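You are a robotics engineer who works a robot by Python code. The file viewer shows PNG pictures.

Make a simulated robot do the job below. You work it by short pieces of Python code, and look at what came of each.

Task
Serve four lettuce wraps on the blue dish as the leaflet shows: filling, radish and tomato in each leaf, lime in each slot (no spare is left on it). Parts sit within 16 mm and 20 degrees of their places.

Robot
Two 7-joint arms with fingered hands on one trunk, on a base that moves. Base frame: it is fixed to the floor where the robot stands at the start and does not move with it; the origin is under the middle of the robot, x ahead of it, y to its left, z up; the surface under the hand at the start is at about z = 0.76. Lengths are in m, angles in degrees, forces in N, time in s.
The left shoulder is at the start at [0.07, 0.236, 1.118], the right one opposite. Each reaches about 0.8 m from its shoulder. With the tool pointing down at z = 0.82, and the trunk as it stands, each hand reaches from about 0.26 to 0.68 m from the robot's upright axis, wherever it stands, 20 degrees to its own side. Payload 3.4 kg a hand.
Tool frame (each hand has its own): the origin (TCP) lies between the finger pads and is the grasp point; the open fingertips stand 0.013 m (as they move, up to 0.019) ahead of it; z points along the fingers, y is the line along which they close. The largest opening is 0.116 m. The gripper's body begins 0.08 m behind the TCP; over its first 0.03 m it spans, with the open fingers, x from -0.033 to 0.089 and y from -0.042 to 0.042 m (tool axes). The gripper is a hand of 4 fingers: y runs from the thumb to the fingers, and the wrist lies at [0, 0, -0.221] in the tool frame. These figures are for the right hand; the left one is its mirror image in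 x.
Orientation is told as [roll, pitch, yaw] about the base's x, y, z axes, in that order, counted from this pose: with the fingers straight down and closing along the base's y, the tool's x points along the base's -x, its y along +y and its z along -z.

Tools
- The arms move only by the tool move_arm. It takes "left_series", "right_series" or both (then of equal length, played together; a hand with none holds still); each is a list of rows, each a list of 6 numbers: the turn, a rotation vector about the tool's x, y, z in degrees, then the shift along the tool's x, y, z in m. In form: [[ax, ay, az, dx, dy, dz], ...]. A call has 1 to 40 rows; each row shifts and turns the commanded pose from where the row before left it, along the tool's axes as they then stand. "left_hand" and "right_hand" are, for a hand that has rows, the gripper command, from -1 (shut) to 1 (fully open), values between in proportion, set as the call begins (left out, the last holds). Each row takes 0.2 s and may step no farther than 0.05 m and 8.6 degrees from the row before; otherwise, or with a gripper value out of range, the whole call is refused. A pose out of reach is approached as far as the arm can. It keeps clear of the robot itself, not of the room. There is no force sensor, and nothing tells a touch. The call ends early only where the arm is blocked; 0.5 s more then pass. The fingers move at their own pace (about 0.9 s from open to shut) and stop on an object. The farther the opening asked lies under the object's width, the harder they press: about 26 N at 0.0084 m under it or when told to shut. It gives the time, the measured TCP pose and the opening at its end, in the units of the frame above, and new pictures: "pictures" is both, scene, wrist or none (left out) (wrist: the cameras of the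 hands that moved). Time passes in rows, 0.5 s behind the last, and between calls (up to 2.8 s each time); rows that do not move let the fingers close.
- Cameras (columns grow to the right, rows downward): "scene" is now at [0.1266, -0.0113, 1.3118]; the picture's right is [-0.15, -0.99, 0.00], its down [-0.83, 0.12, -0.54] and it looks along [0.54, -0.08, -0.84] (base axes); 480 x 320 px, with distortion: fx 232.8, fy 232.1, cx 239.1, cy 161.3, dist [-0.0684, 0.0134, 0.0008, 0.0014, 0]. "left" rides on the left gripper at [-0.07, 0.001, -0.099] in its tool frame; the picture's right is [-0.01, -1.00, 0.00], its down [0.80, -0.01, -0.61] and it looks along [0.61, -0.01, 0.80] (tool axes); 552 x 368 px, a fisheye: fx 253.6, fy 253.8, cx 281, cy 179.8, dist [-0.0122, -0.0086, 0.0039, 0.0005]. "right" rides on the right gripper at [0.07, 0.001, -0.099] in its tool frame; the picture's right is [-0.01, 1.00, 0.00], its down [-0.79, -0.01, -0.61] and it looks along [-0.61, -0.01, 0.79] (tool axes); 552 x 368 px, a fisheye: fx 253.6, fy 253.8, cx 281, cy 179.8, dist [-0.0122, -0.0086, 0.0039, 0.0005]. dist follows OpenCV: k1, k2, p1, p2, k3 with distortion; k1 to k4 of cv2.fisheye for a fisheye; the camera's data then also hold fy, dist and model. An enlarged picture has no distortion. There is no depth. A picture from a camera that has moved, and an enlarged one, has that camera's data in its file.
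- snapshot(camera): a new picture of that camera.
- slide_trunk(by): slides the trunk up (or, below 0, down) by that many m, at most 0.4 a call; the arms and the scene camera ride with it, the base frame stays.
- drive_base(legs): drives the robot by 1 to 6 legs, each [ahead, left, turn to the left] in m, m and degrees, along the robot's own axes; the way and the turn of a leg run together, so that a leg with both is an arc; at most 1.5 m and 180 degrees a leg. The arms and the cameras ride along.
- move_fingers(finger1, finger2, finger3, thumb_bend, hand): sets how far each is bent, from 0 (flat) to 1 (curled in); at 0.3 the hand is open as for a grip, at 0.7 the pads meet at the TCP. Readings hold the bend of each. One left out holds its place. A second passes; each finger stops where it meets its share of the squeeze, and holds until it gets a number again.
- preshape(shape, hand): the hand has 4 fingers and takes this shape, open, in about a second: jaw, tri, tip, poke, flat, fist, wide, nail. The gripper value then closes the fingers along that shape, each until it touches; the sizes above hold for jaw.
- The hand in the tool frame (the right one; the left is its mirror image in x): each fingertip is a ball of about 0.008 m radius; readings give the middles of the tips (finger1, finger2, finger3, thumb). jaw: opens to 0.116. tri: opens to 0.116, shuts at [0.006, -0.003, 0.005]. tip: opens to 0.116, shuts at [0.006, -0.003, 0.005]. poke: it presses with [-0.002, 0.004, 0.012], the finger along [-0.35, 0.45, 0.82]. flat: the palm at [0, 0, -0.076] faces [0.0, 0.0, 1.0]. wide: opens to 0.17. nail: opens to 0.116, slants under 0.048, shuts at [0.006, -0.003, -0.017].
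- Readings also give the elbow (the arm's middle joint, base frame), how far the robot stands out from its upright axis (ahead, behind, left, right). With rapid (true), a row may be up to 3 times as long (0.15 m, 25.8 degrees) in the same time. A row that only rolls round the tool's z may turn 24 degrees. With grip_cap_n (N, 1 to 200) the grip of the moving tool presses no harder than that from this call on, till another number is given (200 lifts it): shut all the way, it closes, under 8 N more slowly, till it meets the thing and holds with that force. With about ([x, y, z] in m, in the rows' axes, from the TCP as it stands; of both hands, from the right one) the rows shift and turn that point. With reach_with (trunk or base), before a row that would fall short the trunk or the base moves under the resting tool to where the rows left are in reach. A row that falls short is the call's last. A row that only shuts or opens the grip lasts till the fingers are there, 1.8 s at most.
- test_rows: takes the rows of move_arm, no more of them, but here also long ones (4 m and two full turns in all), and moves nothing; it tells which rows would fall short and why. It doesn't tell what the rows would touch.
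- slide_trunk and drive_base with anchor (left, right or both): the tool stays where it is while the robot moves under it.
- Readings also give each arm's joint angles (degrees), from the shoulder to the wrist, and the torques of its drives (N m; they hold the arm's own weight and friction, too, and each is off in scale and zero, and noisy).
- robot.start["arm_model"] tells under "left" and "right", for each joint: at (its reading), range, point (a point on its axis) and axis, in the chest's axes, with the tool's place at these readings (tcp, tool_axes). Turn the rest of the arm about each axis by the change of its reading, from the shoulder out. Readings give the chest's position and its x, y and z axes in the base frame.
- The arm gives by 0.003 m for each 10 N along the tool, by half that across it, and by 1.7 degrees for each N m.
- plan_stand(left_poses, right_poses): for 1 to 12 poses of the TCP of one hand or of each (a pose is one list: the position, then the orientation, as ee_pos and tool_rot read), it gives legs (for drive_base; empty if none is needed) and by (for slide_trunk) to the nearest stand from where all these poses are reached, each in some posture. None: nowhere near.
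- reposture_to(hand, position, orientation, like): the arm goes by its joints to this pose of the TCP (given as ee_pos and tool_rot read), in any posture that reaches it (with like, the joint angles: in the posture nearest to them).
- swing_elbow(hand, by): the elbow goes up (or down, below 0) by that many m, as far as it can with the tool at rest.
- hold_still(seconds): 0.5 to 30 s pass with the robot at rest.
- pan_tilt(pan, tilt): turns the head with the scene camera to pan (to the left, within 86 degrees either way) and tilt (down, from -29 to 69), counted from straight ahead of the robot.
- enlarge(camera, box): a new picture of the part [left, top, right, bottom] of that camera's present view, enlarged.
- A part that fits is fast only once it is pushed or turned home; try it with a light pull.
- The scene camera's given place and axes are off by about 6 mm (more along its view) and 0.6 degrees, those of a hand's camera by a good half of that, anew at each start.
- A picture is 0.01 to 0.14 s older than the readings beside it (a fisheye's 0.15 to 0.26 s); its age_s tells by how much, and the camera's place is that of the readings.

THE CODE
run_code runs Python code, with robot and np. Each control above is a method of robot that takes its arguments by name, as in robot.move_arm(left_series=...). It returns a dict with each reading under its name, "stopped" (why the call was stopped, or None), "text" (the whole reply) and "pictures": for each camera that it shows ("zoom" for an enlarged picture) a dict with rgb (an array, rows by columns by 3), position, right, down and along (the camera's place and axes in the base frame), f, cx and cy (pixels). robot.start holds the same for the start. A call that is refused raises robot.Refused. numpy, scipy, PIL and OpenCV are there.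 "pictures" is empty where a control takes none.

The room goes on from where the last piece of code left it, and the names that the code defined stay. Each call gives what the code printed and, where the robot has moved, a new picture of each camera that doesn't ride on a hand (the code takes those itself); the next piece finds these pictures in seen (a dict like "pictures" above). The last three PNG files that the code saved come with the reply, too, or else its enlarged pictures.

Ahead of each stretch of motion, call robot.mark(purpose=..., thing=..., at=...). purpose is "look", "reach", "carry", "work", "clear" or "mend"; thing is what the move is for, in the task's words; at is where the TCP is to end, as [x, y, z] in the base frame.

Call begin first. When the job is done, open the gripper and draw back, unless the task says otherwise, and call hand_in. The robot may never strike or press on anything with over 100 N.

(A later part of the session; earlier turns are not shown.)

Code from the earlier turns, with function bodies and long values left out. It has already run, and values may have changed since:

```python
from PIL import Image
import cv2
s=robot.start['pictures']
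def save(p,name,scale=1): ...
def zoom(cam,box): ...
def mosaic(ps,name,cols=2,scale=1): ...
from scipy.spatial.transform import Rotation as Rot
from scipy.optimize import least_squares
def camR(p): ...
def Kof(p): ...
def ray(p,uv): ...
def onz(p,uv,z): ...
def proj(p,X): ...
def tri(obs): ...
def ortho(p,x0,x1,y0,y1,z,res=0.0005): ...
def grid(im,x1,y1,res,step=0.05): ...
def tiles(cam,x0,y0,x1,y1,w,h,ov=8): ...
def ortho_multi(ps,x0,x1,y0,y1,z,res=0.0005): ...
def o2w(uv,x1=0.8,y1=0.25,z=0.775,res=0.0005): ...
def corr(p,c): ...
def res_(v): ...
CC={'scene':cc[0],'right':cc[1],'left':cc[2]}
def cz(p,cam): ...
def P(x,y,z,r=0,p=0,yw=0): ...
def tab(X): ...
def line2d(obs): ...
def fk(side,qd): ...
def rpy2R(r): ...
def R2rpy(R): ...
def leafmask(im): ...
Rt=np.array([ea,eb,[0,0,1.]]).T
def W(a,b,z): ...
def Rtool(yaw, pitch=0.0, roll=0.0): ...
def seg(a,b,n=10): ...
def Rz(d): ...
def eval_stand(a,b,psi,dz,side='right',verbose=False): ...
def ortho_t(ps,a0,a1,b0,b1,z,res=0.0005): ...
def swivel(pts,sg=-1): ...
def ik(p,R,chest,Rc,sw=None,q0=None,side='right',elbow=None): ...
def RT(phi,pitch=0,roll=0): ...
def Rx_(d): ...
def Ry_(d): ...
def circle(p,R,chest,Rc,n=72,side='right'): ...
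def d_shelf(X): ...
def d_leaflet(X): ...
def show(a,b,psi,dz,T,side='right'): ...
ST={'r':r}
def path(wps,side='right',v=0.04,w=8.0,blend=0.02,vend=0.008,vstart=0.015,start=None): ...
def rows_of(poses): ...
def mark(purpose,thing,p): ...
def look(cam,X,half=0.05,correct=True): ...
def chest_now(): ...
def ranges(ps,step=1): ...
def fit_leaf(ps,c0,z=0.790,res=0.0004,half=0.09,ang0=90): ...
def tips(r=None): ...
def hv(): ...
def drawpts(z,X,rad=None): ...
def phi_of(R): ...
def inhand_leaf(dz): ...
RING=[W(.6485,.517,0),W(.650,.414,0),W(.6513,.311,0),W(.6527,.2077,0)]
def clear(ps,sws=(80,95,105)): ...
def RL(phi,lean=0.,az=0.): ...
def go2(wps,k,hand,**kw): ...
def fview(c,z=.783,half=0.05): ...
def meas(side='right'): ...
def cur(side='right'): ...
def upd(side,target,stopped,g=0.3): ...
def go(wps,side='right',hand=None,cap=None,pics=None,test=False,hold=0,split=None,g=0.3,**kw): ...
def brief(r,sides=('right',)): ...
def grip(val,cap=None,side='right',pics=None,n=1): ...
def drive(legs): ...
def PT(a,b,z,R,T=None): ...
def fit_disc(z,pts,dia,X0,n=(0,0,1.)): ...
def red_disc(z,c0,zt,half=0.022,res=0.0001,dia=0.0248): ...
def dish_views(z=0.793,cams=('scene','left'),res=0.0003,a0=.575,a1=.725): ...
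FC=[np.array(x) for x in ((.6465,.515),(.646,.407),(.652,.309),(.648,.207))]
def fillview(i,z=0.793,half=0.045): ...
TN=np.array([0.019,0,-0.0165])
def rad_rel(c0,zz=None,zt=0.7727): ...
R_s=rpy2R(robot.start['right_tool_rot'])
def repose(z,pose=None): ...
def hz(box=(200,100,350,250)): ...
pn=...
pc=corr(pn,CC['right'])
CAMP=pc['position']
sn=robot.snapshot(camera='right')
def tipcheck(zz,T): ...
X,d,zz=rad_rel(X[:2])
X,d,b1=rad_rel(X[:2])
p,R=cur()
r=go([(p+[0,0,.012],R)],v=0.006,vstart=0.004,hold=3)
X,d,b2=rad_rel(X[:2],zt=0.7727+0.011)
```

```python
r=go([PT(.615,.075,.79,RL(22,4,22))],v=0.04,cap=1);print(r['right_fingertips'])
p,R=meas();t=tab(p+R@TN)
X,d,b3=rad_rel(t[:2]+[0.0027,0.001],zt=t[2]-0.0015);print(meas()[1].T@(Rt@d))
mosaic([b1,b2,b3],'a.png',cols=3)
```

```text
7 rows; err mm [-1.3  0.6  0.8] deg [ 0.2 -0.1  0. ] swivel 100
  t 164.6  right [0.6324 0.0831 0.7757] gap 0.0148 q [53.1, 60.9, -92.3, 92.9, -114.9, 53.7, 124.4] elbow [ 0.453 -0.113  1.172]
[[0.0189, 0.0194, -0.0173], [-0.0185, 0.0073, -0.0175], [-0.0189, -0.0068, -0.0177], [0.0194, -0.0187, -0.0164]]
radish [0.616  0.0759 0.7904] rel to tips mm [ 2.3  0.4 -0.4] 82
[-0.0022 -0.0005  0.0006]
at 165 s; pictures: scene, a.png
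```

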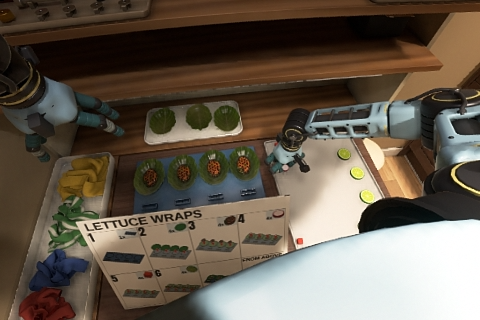

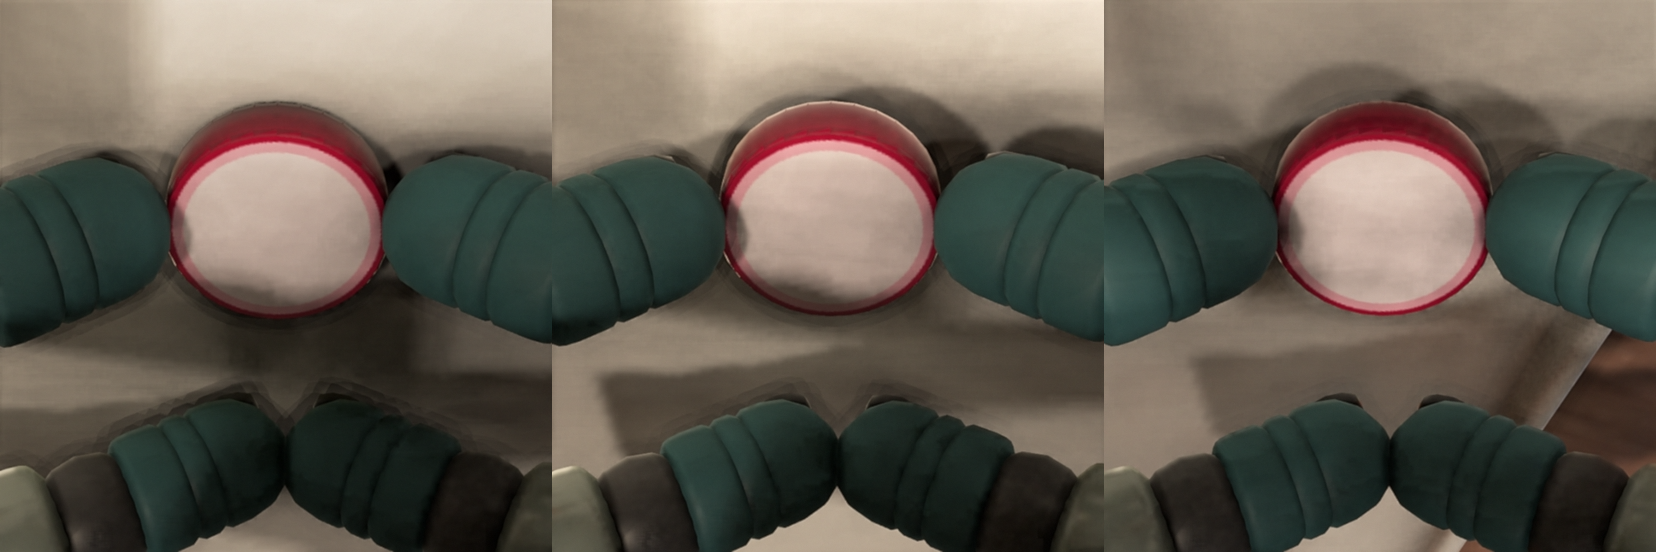

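```python
Rh=RL(20,9,20)
wp=[PT(.622,.09,.818,RL(21,7,21)),PT(.645,.17,.82,Rh),PT(.657,.2065,.814,Rh)]
clear(path(wp,blend=0.012),(85,100))
r=go(wp,blend=0.012,v=0.035,vend=0.004,hold=1);print(r['right_fingertips'])
def fillview(i,z=0.793,half=0.045):
    zz=hz((200,20,360,180));c=FC[i]
    im=ortho_t([zz],c[0]-half,c[0]+half,c[1]-half,c[1]+half,z,0.0002)
    im=grid(im,c[0]+half,c[1]+half,0.0002,0.01)
    cv2.ellipse(im,((half/0.0002,half/0.0002),(0.034/0.0002,0.052/0.0002),0),(255,255,255),1)
    return im
p,R=meas();print('tips',tab(p+R@TN))
mosaic([hz(),fillview(3),look('left',p+R@TN,0.05)],'a.png',cols=3)
```

```text
min clearance by swivel {85: 0.022, 100: 0.017} Lmax 0.470
9 rows; err mm [1.1 1.4 0. ] deg [-0.1  0.2 -0. ] swivel 89
  t 166.7  right [0.6781 0.2152 0.8007] gap 0.0148 q [59.4, 41.5, -91.3, 84.4, -119.4, 60.6, 137.0] elbow [ 0.494 -0.031  1.148]
[[0.0189, 0.0194, -0.0173], [-0.0185, 0.0073, -0.0175], [-0.0189, -0.0068, -0.0177], [0.0194, -0.0187, -0.0164]]
tips [0.6581 0.2079 0.8141]
at 167 s; pictures: scene, a.png
```

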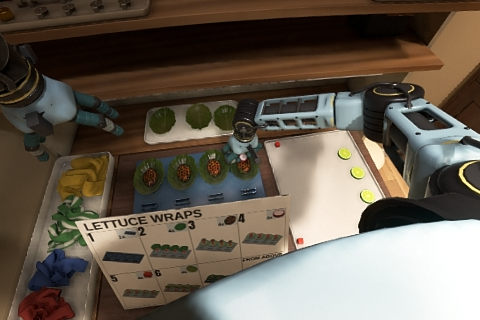

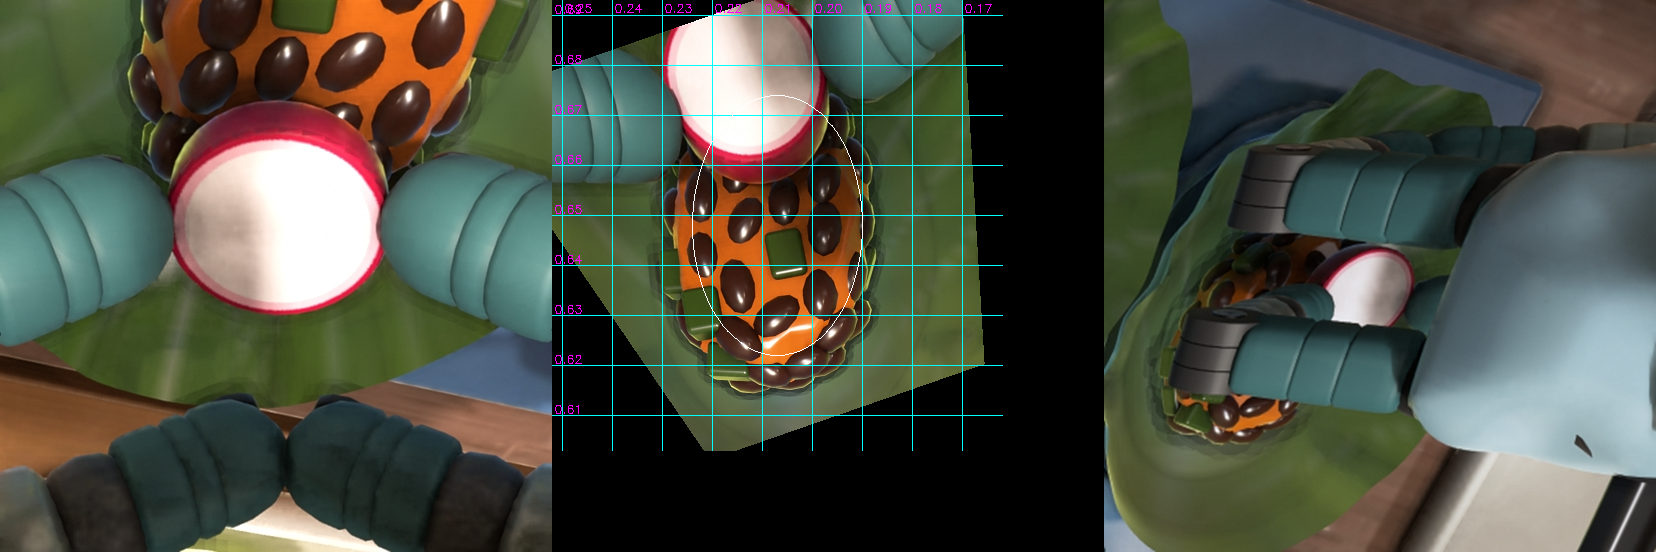

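```python
def tipgo(d,R=None,**kw):
    p,R0=cur();R=R0 if R is None else R;t=p+R0@TN+W(*d);return go([(t-R@TN,R)],**kw)
print(ST['r']['right_joint torques'])
r=tipgo((-0.0015,0.0003,-0.012),RL(20,4,20),v=0.008,vend=0.002,hold=1,g=0);print(r['right_fingertips'],r['right_joint torques'])
p,R=meas();print('tips',tab(p+R@TN))
mosaic([hz(),fillview(3),look('left',p+R@TN,0.04)],'a.png',cols=3)
```

```text
[11.71, 1.22, 5.14, 1.93, -0.08, -0.14, 0.02]
4 rows; err mm [ 0.7 -0.4  0.5] deg [0.1 0.  0.1] swivel 89
  t 167.6  right [0.6754 0.2137 0.7874] gap 0.0148 q [58.9, 38.0, -90.8, 77.7, -114.0, 62.7, 131.8] elbow [ 0.497 -0.014  1.146]
[[0.0189, 0.0194, -0.0173], [-0.0185, 0.0073, -0.0175], [-0.0189, -0.0068, -0.0177], [0.0194, -0.0187, -0.0164]] [12.33, 1.33, 5.15, 1.41, 0.03, 0.03, 0.03]
tips [0.6566 0.2067 0.8025]
at 168 s; pictures: scene, a.png
```

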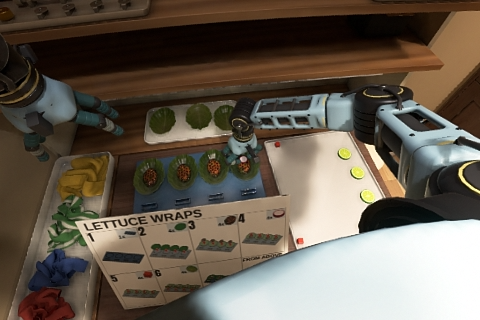

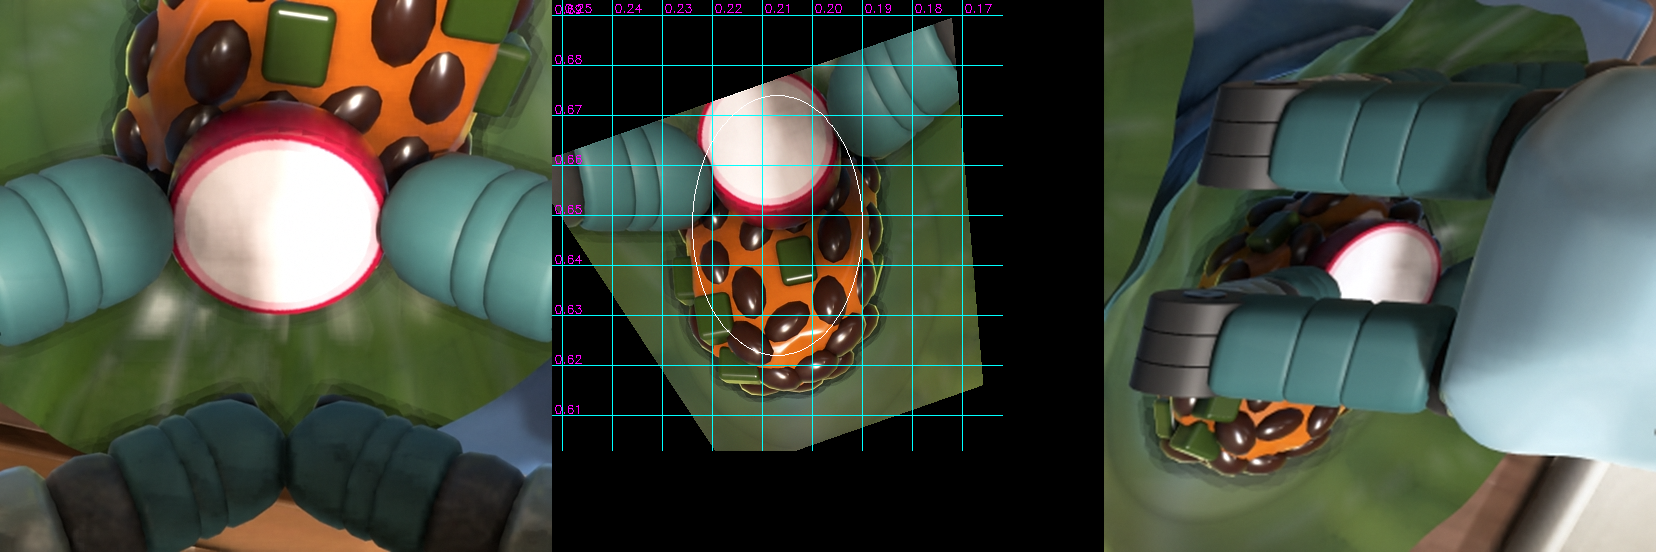

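```python
r=tipgo((0,0,-0.001),g=0)
mark('clear','radish',W(.675,.213,.81))
r=grip(-0.40,n=2)
mark('reach','radish',W(.329,-.092,.757))
Rr=RL(30,2,30)
wp=[PT(.655,.205,.822,RL(20,8,20)),PT(.58,.09,.825,RL(25,5,25)),PT(.40,-.07,.81,Rr),PT(.329,-.092,.786,Rr)]
go(wp,test=True,blend=0.012)
```

```text
1 rows; err mm [1.  0.  1.1] deg [0.2 0.1 0. ] swivel 89
  t 168.2  right [0.6758 0.2141 0.787 ] gap 0.0148 q [58.9, 37.8, -90.9, 77.5, -114.0, 62.7, 131.8] elbow [ 0.5   -0.016  1.146]
  t 169.5  right [0.6752 0.2158 0.7899] gap 0.0362 q [59.0, 37.7, -90.6, 77.4, -113.5, 62.8, 131.4] elbow [ 0.501 -0.017  1.146]
   tips [[0.0191, 0.0275, -0.015], [-0.0192, 0.0257, -0.0171], [-0.0197, -0.0251, -0.0169], [0.0189, -0.0258, -0.0177]]
15 rows: every row is in reach
at 170 s; pictures: scene
```

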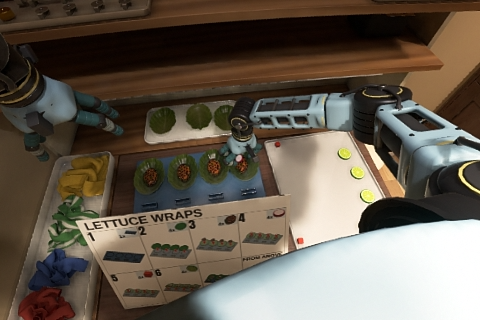

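```python
Rr=RL(35,2,35)
wp=[PT(.655,.205,.822,RL(20,8,20)),PT(.58,.09,.825,RL(25,5,25)),PT(.40,-.07,.81,Rr),PT(.329,-.092,.787,Rr)]
r=go(wp,blend=0.012,vstart=0.008,vend=0.004,hold=1,v=0.045);print(r['right_fingertips'])
X,d,zz=rad_rel((.329,-.092))
mosaic([zz,robot.snapshot(camera='right')['pictures']['right'],look('left',W(.65,.207,.795),0.06),look('scene',W(.65,.207,.795),0.06)],'a.png',cols=2,scale=1.2)
```

```text
16 rows; err mm [ 0.9 -0.5 -0.8] deg [ 0.1 -0.2 -0.1] swivel 162
  t 174.7  right [ 0.3459 -0.0813  0.7704] gap 0.0354 q [48.1, 101.1, -129.5, 124.4, -164.3, 26.9, 140.1] elbow [ 0.31  -0.202  1.273]
[[0.0187, 0.0254, -0.0169], [-0.0192, 0.0257, -0.0171], [-0.0197, -0.0251, -0.0169], [0.0189, -0.0258, -0.0177]]
radish [ 0.3274 -0.0896  0.7747] rel to tips mm [ -2.4   2.9 -11.4] 90
at 175 s; pictures: scene, a.png
```

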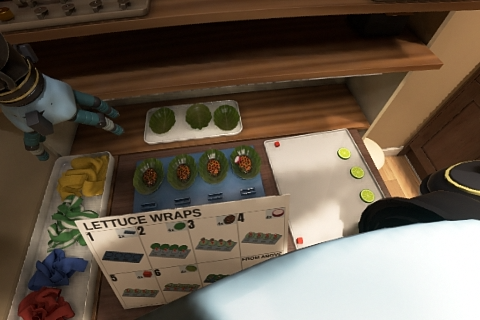

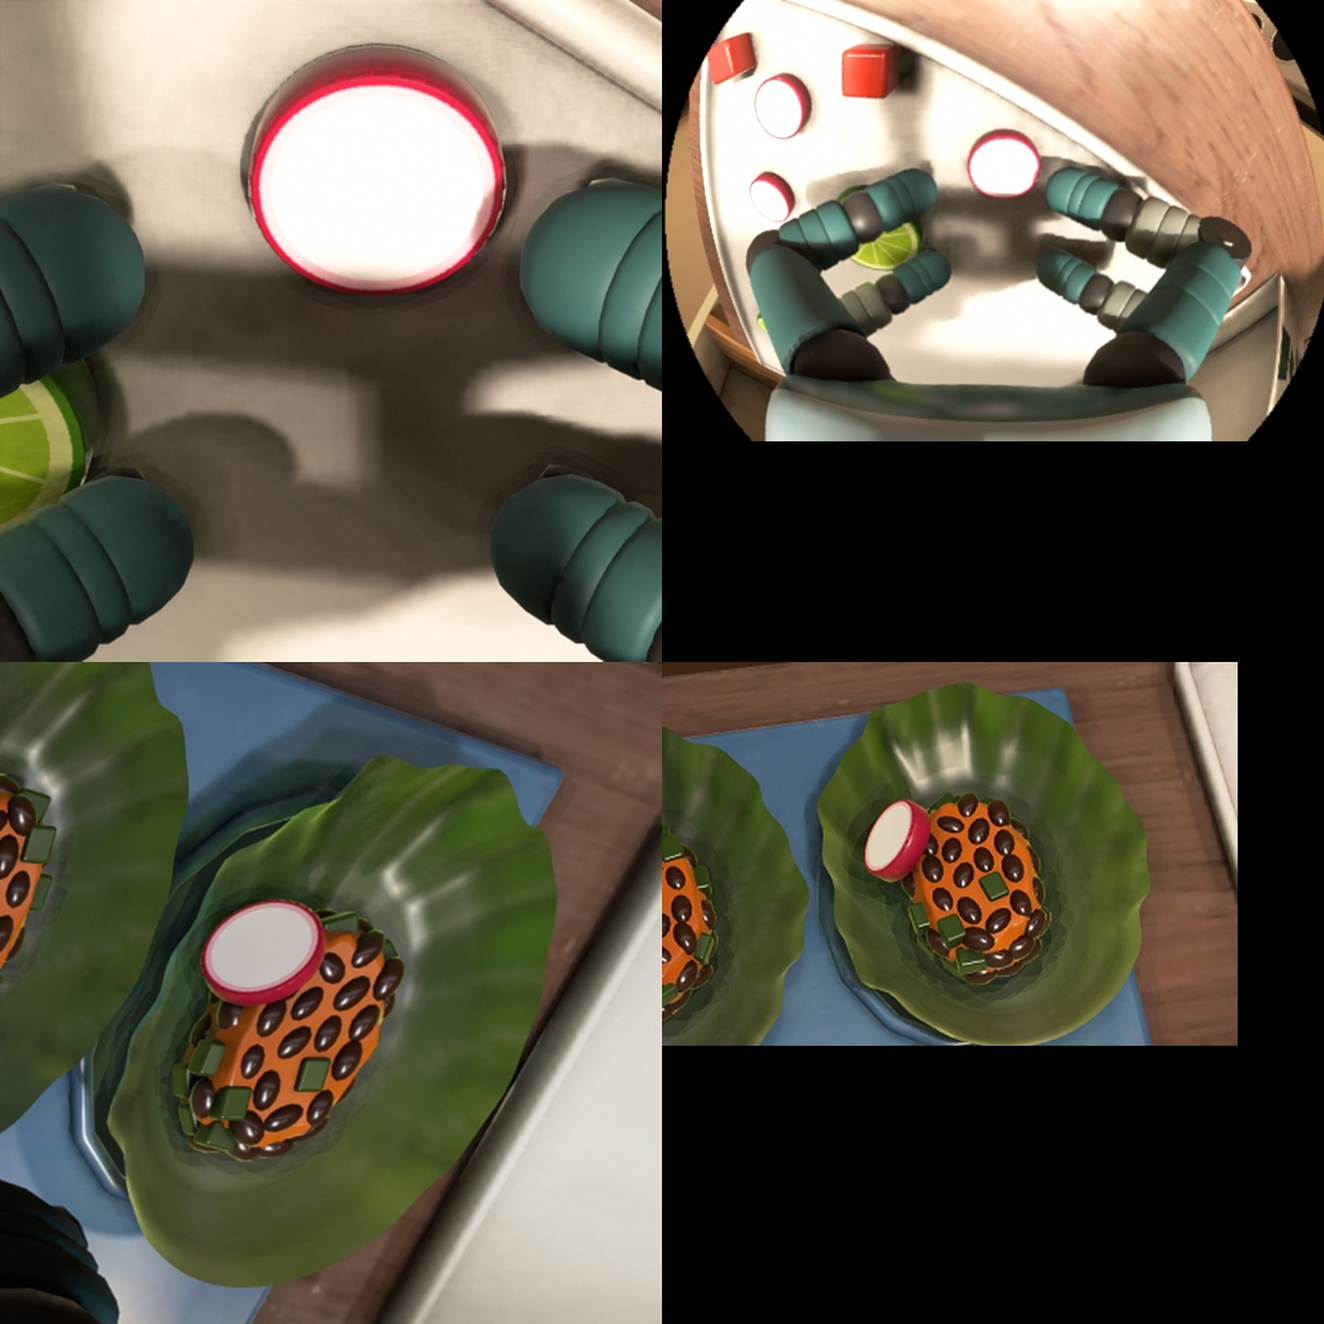

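```python
zl=look('left',W(.65,.212,.793),0.036);zs=look('scene',W(.65,.212,.793),0.036)
save(zl,'a.png',2);save(zs,'b.png',3)
print(zl['f'],zs['f'],tab(zl['position']),tab(zs['position']))
```

```text
2059.2 3093.6 [0.591  0.5384 1.2582] [0.2527 0.2787 1.4503]
at 175 s; pictures: a.png, b.png
```

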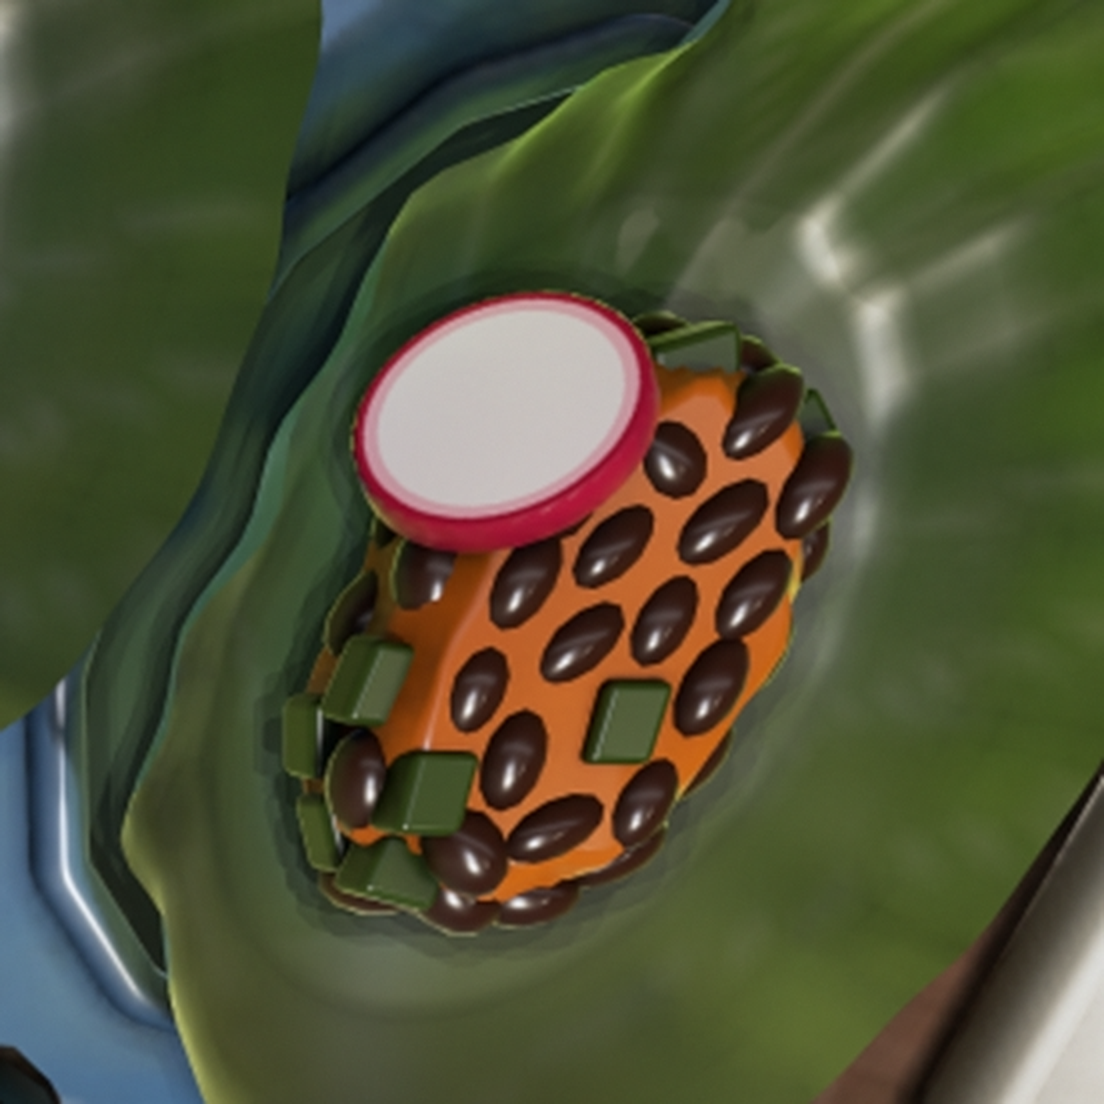

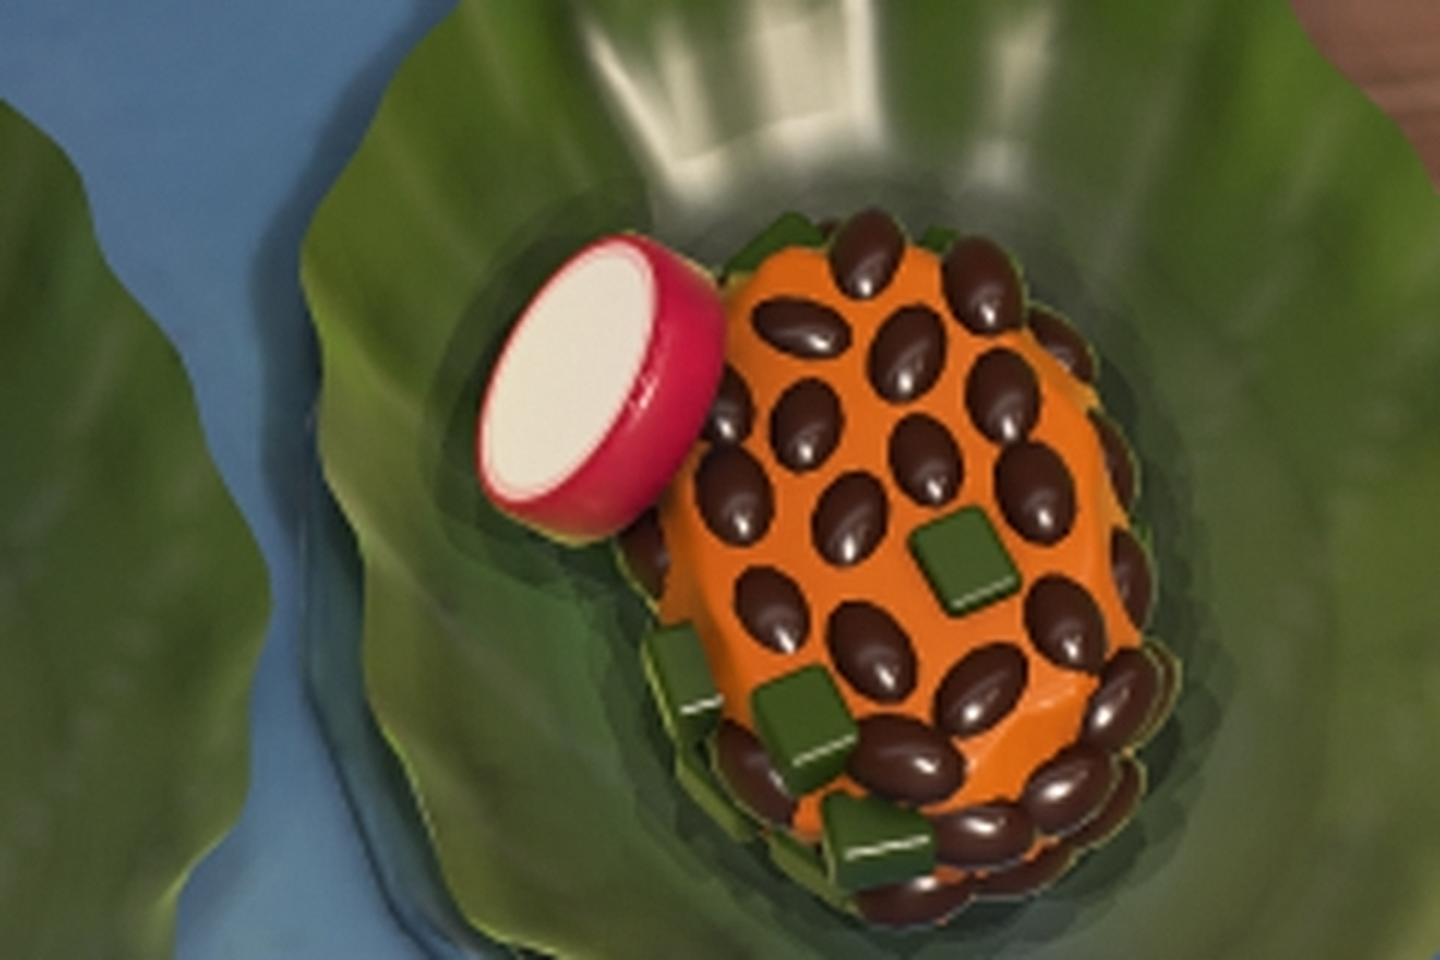

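```python
Lp=[(675,460),(763,412),(813,487),(722,520),(613,545),(753,595),(664,620),(581,642),(525,582),(479,690),(513,758),(711,687),(556,828),(645,801),(627,720)]
Sp=[(800,327),(868,253),(983,285),(907,353),(807,423),(1003,393),(925,459),(850,518),(733,494),(771,608),(872,651),(1035,491),(982,688),(1064,622),(963,556)]
B=[]
for l,s_ in zip(Lp,Sp):
    X,e=tri([(zl,np.array(l)/2-.25),(zs,np.array(s_)/3-.33)]);B.append(tab(X));print(tab(X),e)
B=np.array(B);k=[0,3,4,5,6,7,8,9,10,11,12];A=np.c_[B[k,:2]-B[k,:2].mean(0),np.ones(len(k))];co=np.linalg.lstsq(A,B[k,2],rcond=None)[0];print('slope deg',np.degrees(co[:2]),co[2],B[k,:2].mean(0))
def white_edge(z):
    f=np.asarray(z['rgb']).astype(float);m=((f.min(2)>95)&((f[...,0]-f[...,1])/(f[...,0]+8)<0.42)&(f[...,0]>f[...,1]-3)&(f[...,2]>0.6*f[...,1])).astype(np.uint8)
    cs,_=cv2.findContours(m,cv2.RETR_EXTERNAL,cv2.CHAIN_APPROX_NONE);cs=sorted(cs,key=cv2.contourArea);return cs[-1][:,0,:].astype(float)
def fit_disc2(views,X0,n0,r0=0.0119):
    def unpack(x):
        n=Rot.from_rotvec([x[3],x[4],0]).apply(n0);return x[:3],n
    def f(x):
        X,n=unpack(x);out=[]
        for k,(z,pts) in enumerate(views):
            d=ray(z,pts[::3]);o=np.array(z['position'])+(camR(z)[:,:2]@x[5:7] if k==1 else 0);t=((X-o)@n)/(d@n);Q=o+d*t[:,None];out.append(np.linalg.norm(Q-X,axis=1)-r0)
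        return np.r_[np.concatenate(out),x[5:7]*0.3]
    so=least_squares(f,np.r_[X0,0,0,0,0],x_scale=0.01);return unpack(so.x),np.abs(so.fun).mean()
(Xr,nr),e=fit_disc2([(zl,white_edge(zl)),(zs,white_edge(zs))],W(.66,.228,.795),Rt@np.array([.3,.7,.65]))
nr/=np.linalg.norm(nr);print(tab(Xr),tab(nr),e,'tilt',np.degrees(np.arccos(nr[2])),'az',np.degrees(np.arctan2(tab(nr)[1],tab(nr)[0])))
```

```text
[0.6652 0.2049 0.7935] [array([-3. ,  1.3]), array([ 0.9, -1.9])]
[0.6723 0.198  0.7926] [array([-2.9,  1.2]), array([ 0.8, -1.8])]
[0.6672 0.1891 0.7934] [array([-2.5,  1. ]), array([ 0.7, -1.5])]
[0.6614 0.1964 0.7933] [array([-2.6,  1.1]), array([ 0.8, -1.7])]
[0.656  0.2058 0.7929] [array([-2.2,  0.9]), array([ 0.7, -1.4])]
[0.6557 0.1893 0.7942] [array([-1.7,  0.7]), array([ 0.5, -1.1])]
[0.6507 0.1967 0.7936] [array([-2.3,  0.9]), array([ 0.7, -1.5])]
[0.6462 0.2037 0.7932] [array([-2.4,  0.9]), array([ 0.8, -1.5])]
[0.6499 0.2129 0.7931] [array([-2.4,  1. ]), array([ 0.8, -1.6])]
[0.6386 0.2114 0.7931] [array([-2.5,  1. ]), array([ 0.8, -1.6])]
[0.6334 0.2038 0.793 ] [array([-2.4,  0.9]), array([ 0.8, -1.6])]
[0.646  0.1882 0.7941] [array([-2.3,  0.9]), array([ 0.7, -1.5])]
[0.6282 0.1955 0.7936] [array([-2. ,  0.8]), array([ 0.7, -1.3])]
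[0.6335 0.1878 0.7936] [array([-2.2,  0.8]), array([ 0.7, -1.5])]
[0.6404 0.1952 0.7945] [array([-2. ,  0.8]), array([ 0.6, -1.3])]
slope deg [ 0.2264 -2.5299] 0.7934142469489671 [0.6483 0.2008]
[0.6641 0.2285 0.7986] [0.2541 0.1562 0.9545] 0.002023446070545102 tilt 17.353507060339332 az 31.572406158317325
at 175 s; pictures: none, as the robot has not moved
```

```python
pl_=np.array([(365,440),(385,385),(450,325),(540,302),(610,325),(640,380),(615,445),(545,497),(460,516),(395,495)])/2-.25
ps_=np.array([(483,440),(505,365),(560,280),(620,241),(652,275),(650,340),(610,425),(555,490),(515,503),(488,480)])/3-.33
(Xr,nr),e=fit_disc2([(zl,np.repeat(pl_,3,0)),(zs,np.repeat(ps_,3,0))],W(.66,.225,.795),Rt@np.array([.35,.7,.62])/np.linalg.norm([.35,.7,.62]))
print(tab(Xr),tab(nr),e,'tilt',np.degrees(np.arccos(nr[2])),'az',np.degrees(np.arctan2(tab(nr)[1],tab(nr)[0])))
mosaic(dish_views(),'a.png',cols=1)
```

```text
[0.665  0.2239 0.7918] [0.2281 0.7698 0.5961] 0.00015954237339980916 tilt 53.40880648740728 az 73.49786345151949
at 175 s; pictures: a.png
```

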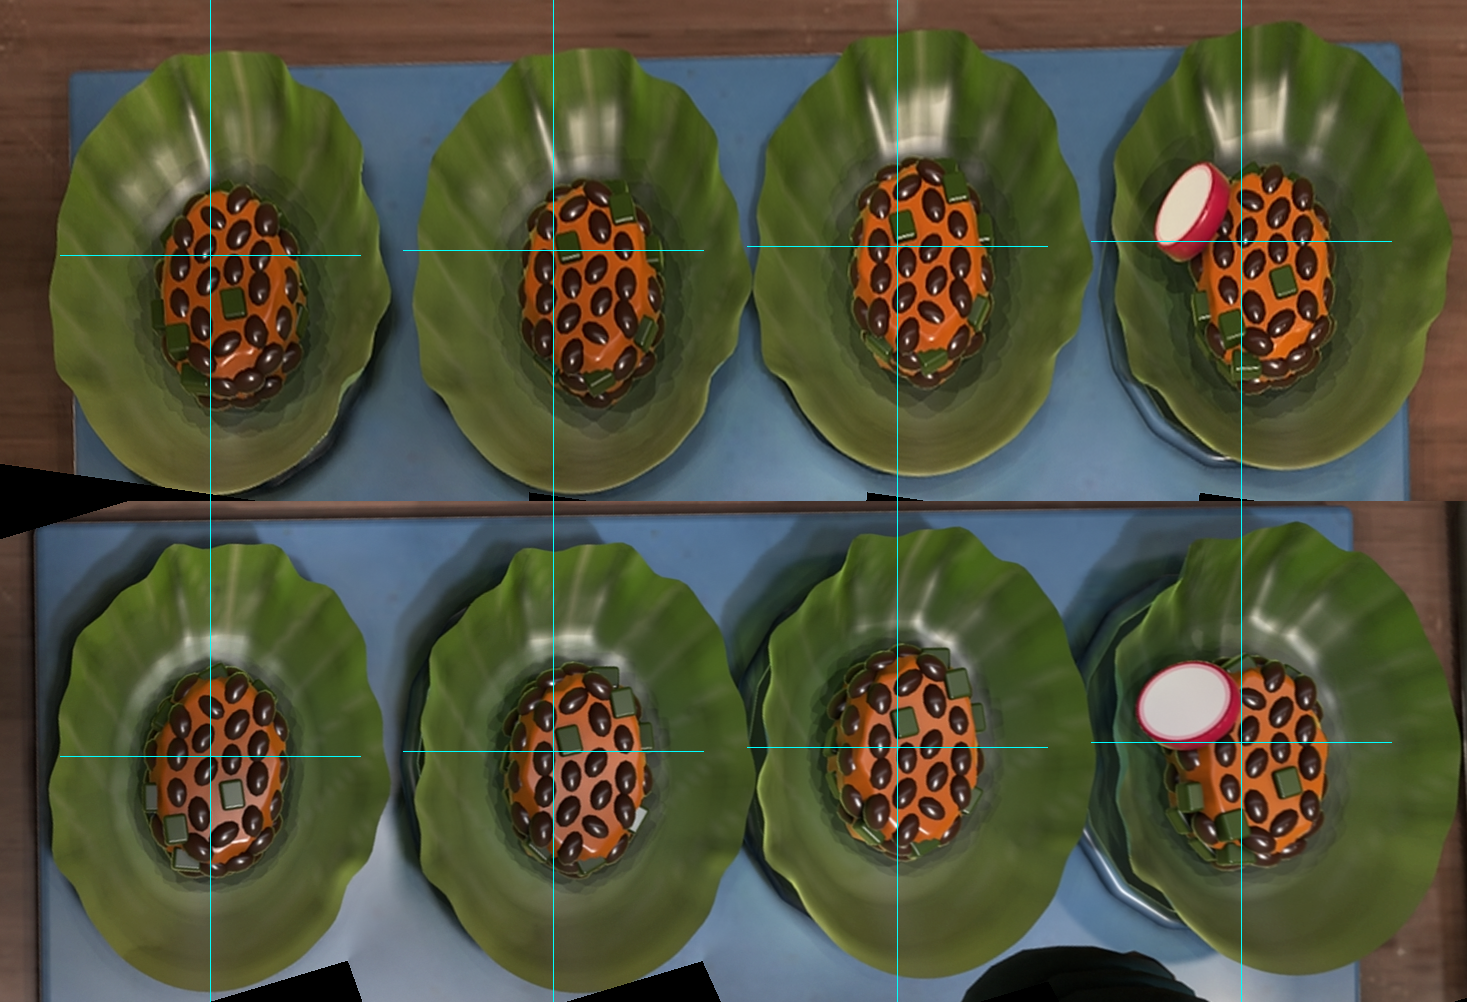

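```python
def to_radish(c0,extra=0.0007,aim=(-0.0013,-0.0003,0.0018),**kw):
    X,d,zz=rad_rel(c0);R=meas()[1];dw=Rt@d-R@np.array(aim);p,Rc=cur()
    r=go([(p+[dw[0],dw[1],min(-0.002,dw[2]+0.005)],Rc),(p+dw-[0,0,extra],Rc)],blend=0.004,v=0.008,vend=0.002,hold=1,g=0,**kw)
    print(r['right_fingertips'],r['right_joint torques'])
    X,d,zz=rad_rel(X[:2]);print('tool',(meas()[1].T@(Rt@d)*1000).round(1));return X,zz
print(ST['r']['right_joint torques'])
X,zz=to_radish((.3274,-.0896));mosaic([zz],'a.png',cols=1)
```

```text
[0.19, 6.29, 0.82, 2.04, 0.1, 0.12, -0.01]
radish [ 0.3275 -0.0896  0.7747] rel to tips mm [ -2.4   2.9 -11.5] 90
3 rows; err mm [ 0.5 -1.3 -0.8] deg [0.1 0.3 0.1] swivel 161
  t 175.8  right [ 0.3422 -0.0798  0.7597] gap 0.0348 q [63.0, 100.8, -144.0, 122.7, -163.2, 27.7, 137.2] elbow [ 0.303 -0.204  1.26 ]
[[0.0198, 0.0221, -0.0176], [-0.0192, 0.0257, -0.0171], [-0.0197, -0.0251, -0.0169], [0.0189, -0.0258, -0.0177]] [-2.17, 4.29, -0.45, 1.92, 0.32, 0.17, -0.03]
radish [ 0.3286 -0.0902  0.7741] rel to tips mm [ 2.4  0.9 -1.5] 90
tool [-2.5 -0.7  1.5]
at 176 s; pictures: scene, a.png
```

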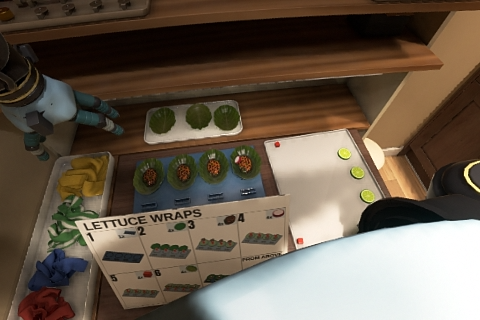

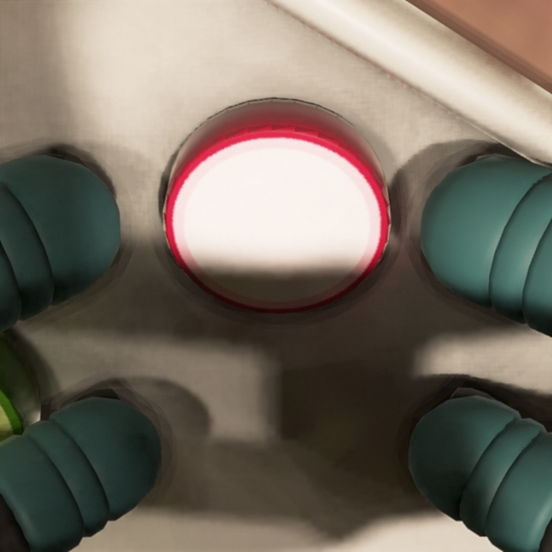

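```python
r=grip(-0.64,cap=1.5,n=4);print(r['right_bend'])
X1,d,b1=rad_rel(X[:2]);print('tool',(meas()[1].T@(Rt@d)*1000).round(1))
r=tipgo((0,0,0.003),hold=1,g=0);print(r['right_fingertips'])
X2,d,b2=rad_rel(X[:2],zt=0.775);print('tool',(meas()[1].T@(Rt@d)*1000).round(1))
mosaic([zz,b1,b2],'a.png',cols=3)
```

```text
t 177.6  right [ 0.3414 -0.0798  0.7579] gap 0.0235 q [63.2, 100.8, -144.3, 122.6, -163.9, 27.7, 137.7] elbow [ 0.303 -0.204  1.26 ]
   tips [[0.0192, 0.0182, -0.018], [-0.0179, 0.0177, -0.0172], [-0.019, -0.0198, -0.0188], [0.019, -0.02, -0.018]]
[0.68, 0.68, 0.67, 0.48]
radish [ 0.3289 -0.0907  0.7724] rel to tips mm [ 3.4  0.4 -1.3] 82
tool [-2.9 -1.7  1.4]
2 rows; err mm [-0.9 -1.7 -1.3] deg [-0.   0.3  0.3] swivel 161
  t 178.2  right [ 0.3407 -0.0805  0.7617] gap 0.0225 q [62.6, 101.6, -143.5, 123.1, -163.1, 27.8, 136.5] elbow [ 0.298 -0.207  1.262]
[[0.0192, 0.0182, -0.018], [-0.0179, 0.0177, -0.0172], [-0.0191, -0.0189, -0.0178], [0.019, -0.0199, -0.0178]]
radish [ 0.3285 -0.0914  0.7755] rel to tips mm [ 3.6  0.5 -2.1] 80
tool [-3.2 -1.7  2.2]
at 178 s; pictures: scene, a.png
```

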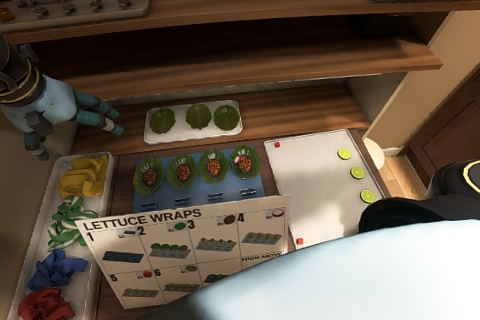

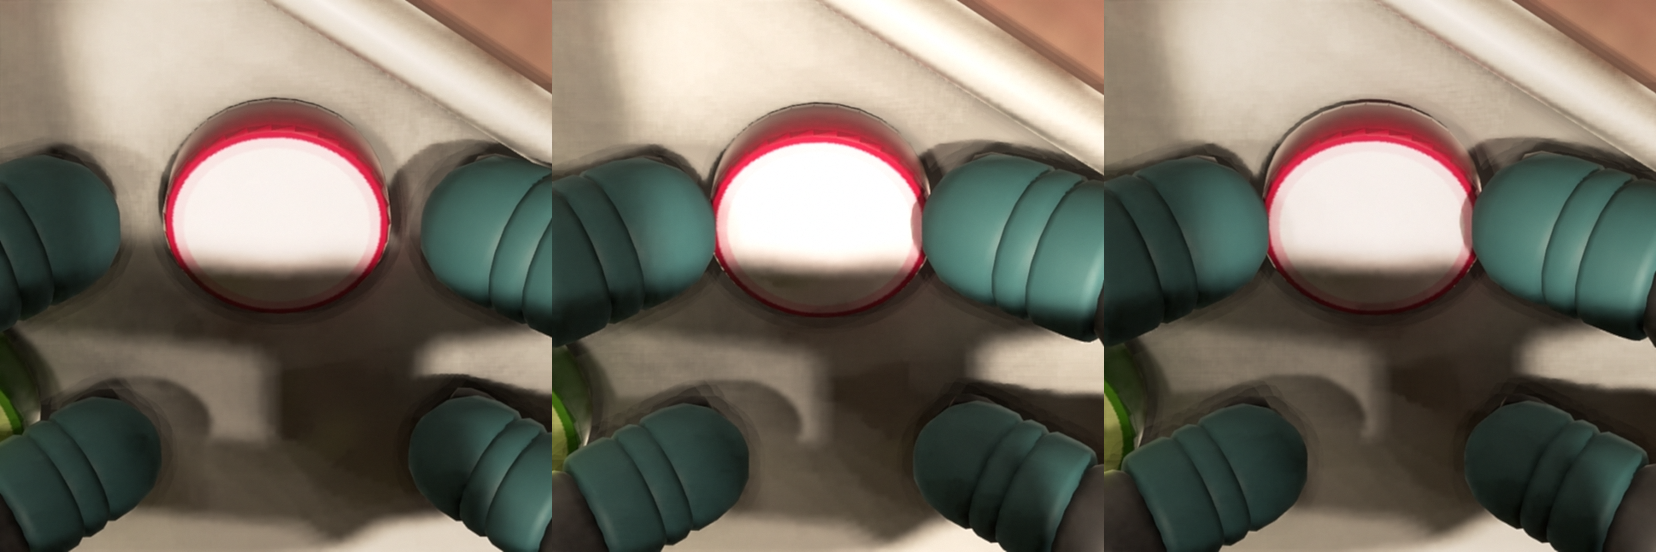

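```python
r=grip(-0.43,n=1)
X3,d,b3=rad_rel(X[:2]);print('tool',(meas()[1].T@(Rt@d)*1000).round(1))
mosaic([b2,b3],'a.png',cols=2)
```

```text
t 179.2  right [ 0.3412 -0.0807  0.7617] gap 0.0321 q [62.6, 101.6, -143.5, 123.1, -163.2, 27.8, 136.5] elbow [ 0.298 -0.207  1.262]
   tips [[0.0196, 0.0235, -0.0171], [-0.0193, 0.024, -0.0173], [-0.0189, -0.0237, -0.0171], [0.0193, -0.0242, -0.0175]]
radish [ 0.3284 -0.0917  0.7739] rel to tips mm [ 3.2  0.3 -3.6] 90
tool [-2.6 -1.6  3.7]
at 179 s; pictures: scene, a.png
```

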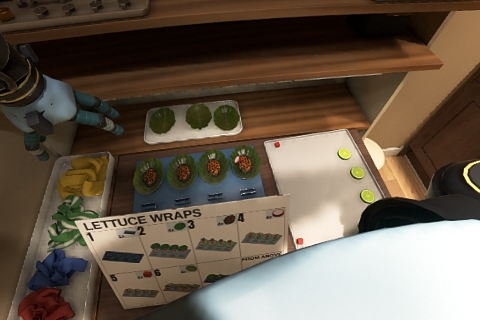

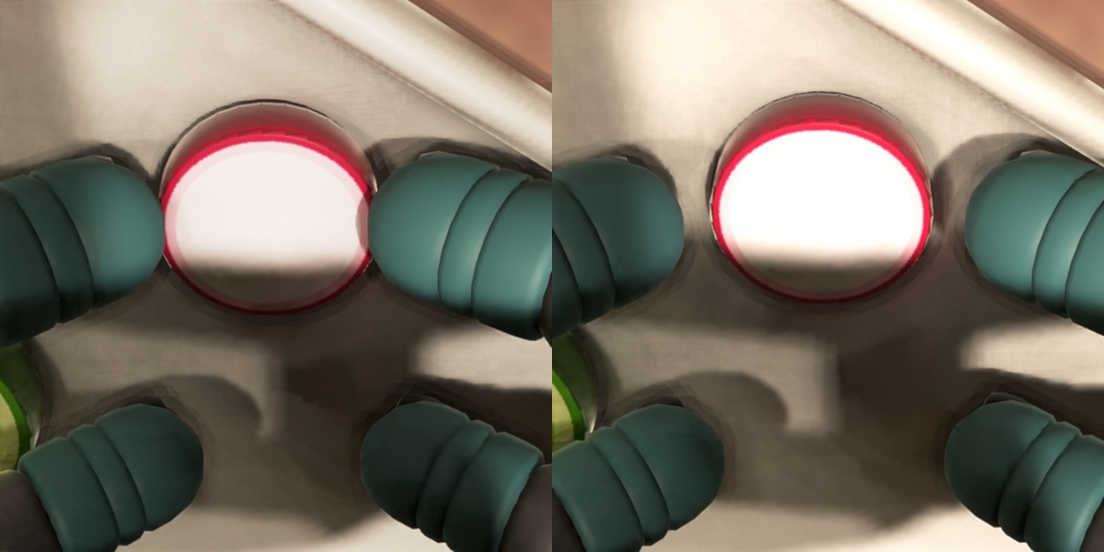

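```python
R=meas()[1];dw=tab(R@np.array([-0.0013,-0.0012,0]))
r=tipgo((dw[0],dw[1],-0.0032),hold=1,g=0)
X,d,zz=rad_rel(X[:2]);print('tool',(meas()[1].T@(Rt@d)*1000).round(1))
r=grip(-0.65,cap=1.5,n=3)
X1,d,b1=rad_rel(X[:2]);print('tool',(meas()[1].T@(Rt@d)*1000).round(1))
mark('carry','radish',RING[2]+[0,0,.79])
t=tab(cur()[0]+cur()[1]@TN)
wp=[PT(t[0],t[1],.787,cur()[1]),PT(.42,-.03,.795,RL(30,3,30)),PT(.60,.07,.797,RL(22,4,22))]
r=go(wp,blend=0.008,v=0.04,vstart=0.004,cap=1);print(r['right_fingertips'])
p,R=meas();t=tab(p+R@TN)
X,d,b3=rad_rel(t[:2]+[0.002,0.001],zt=t[2]-0.0015);print(meas()[1].T@(Rt@d))
mosaic([zz,b1,b3],'a.png',cols=3)
```

```text
2 rows; err mm [ 0.4 -1.7 -0.9] deg [0.1 0.1 0.2] swivel 161
  t 179.9  right [ 0.3437 -0.0811  0.7586] gap 0.0321 q [63.1, 100.7, -144.0, 122.4, -163.3, 27.6, 137.3] elbow [ 0.304 -0.204  1.261]
radish [ 0.3296 -0.0915  0.773 ] rel to tips mm [ 2.   0.9 -1.5] 90
tool [-2.1 -0.4  1.5]
  t 181.1  right [ 0.3436 -0.081   0.7585] gap 0.0232 q [63.1, 100.6, -144.0, 122.4, -163.3, 27.6, 137.4] elbow [ 0.303 -0.202  1.259]
   tips [[0.0195, 0.0187, -0.0173], [-0.0194, 0.0191, -0.0179], [-0.0189, -0.0187, -0.0187], [0.0187, -0.0193, -0.0179]]
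radish [ 0.3294 -0.0921  0.7735] rel to tips mm [ 1.7  0.2 -0.9] 82
tool [-1.5 -0.8  0.9]
12 rows; err mm [ 2.  -0.5 -0.4] deg [-0.2 -0.3  0.1] swivel 110
  t 184.0  right [0.6206 0.0771 0.7815] gap 0.0224 q [68.9, 62.3, -112.7, 97.6, -112.8, 48.1, 130.5] elbow [ 0.464 -0.114  1.2  ]
[[0.0195, 0.0187, -0.0173], [-0.0194, 0.0191, -0.0179], [-0.0189, -0.0187, -0.0187], [0.0184, -0.0186, -0.017]]
radish [0.6031 0.0694 0.7961] rel to tips mm [ 1.1 -0.2 -0.5] 80
[-0.0009 -0.0006  0.0005]
at 184 s; pictures: scene, a.png
```

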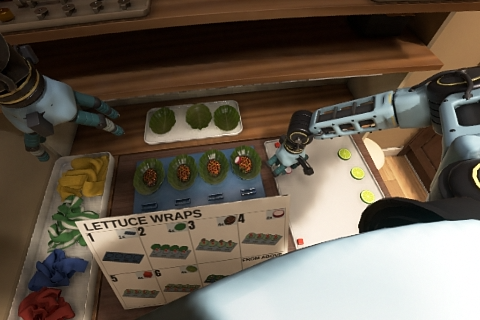

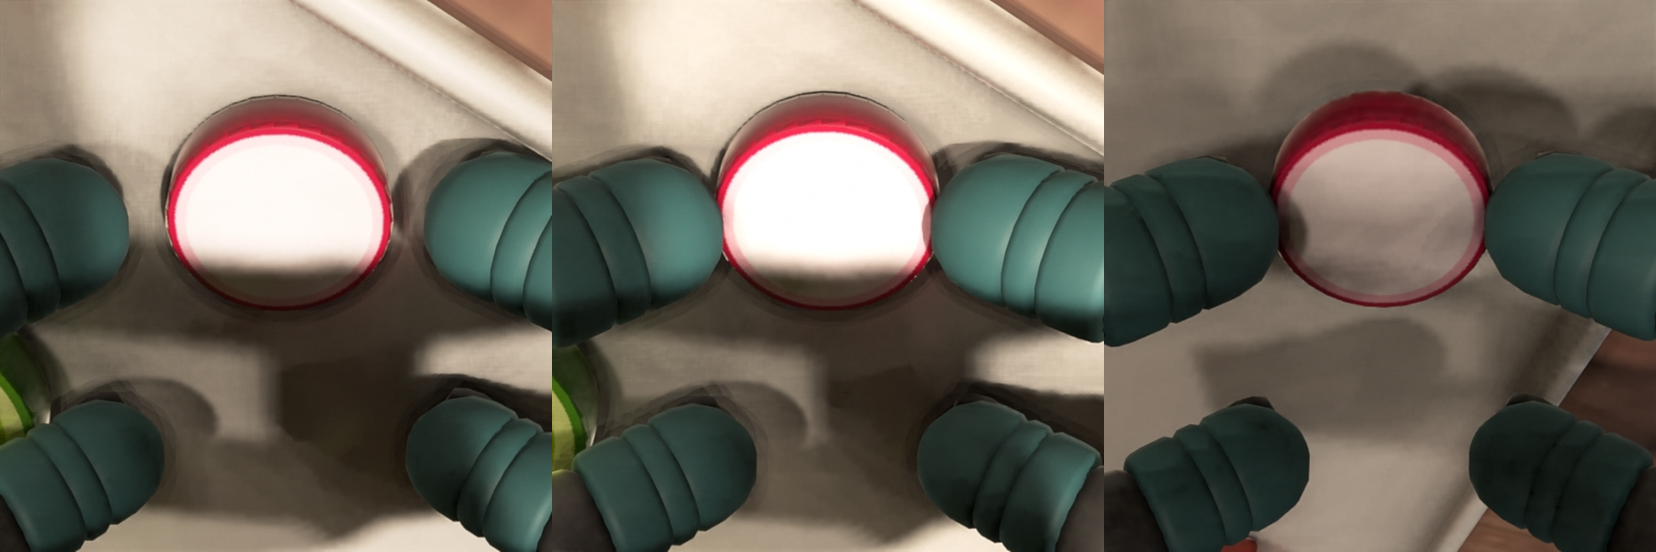

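```python
FC[2]=np.array([.651,.308])
Rh=RL(10,9,10)
wp=[PT(.603,.085,.822,RL(21,7,21)),PT(.62,.24,.826,Rh),PT(.660,.308,.814,Rh)]
clear(path(wp,blend=0.012),(85,100))
r=go(wp,blend=0.012,v=0.04,vend=0.004,hold=1);print(r['right_fingertips'])
p,R=meas();print('tips',tab(p+R@TN))
mosaic([hz(),fillview(2)],'a.png',cols=2,scale=1.4)
```

```text
min clearance by swivel {85: 0.017, 100: 0.014} Lmax 0.510
11 rows; err mm [-0.5 -0.5  0.8] deg [ 0.2  0.2 -0.2] swivel 93
  t 187.3  right [0.6805 0.3112 0.8015] gap 0.0223 q [67.1, 22.1, -101.4, 69.7, -113.4, 60.1, 153.5] elbow [0.523 0.06  1.159]
[[0.0195, 0.0187, -0.0173], [-0.0194, 0.0191, -0.0179], [-0.0189, -0.0187, -0.0187], [0.0183, -0.0187, -0.0177]]
tips [0.6595 0.3075 0.8149]
at 187 s; pictures: scene, a.png
```

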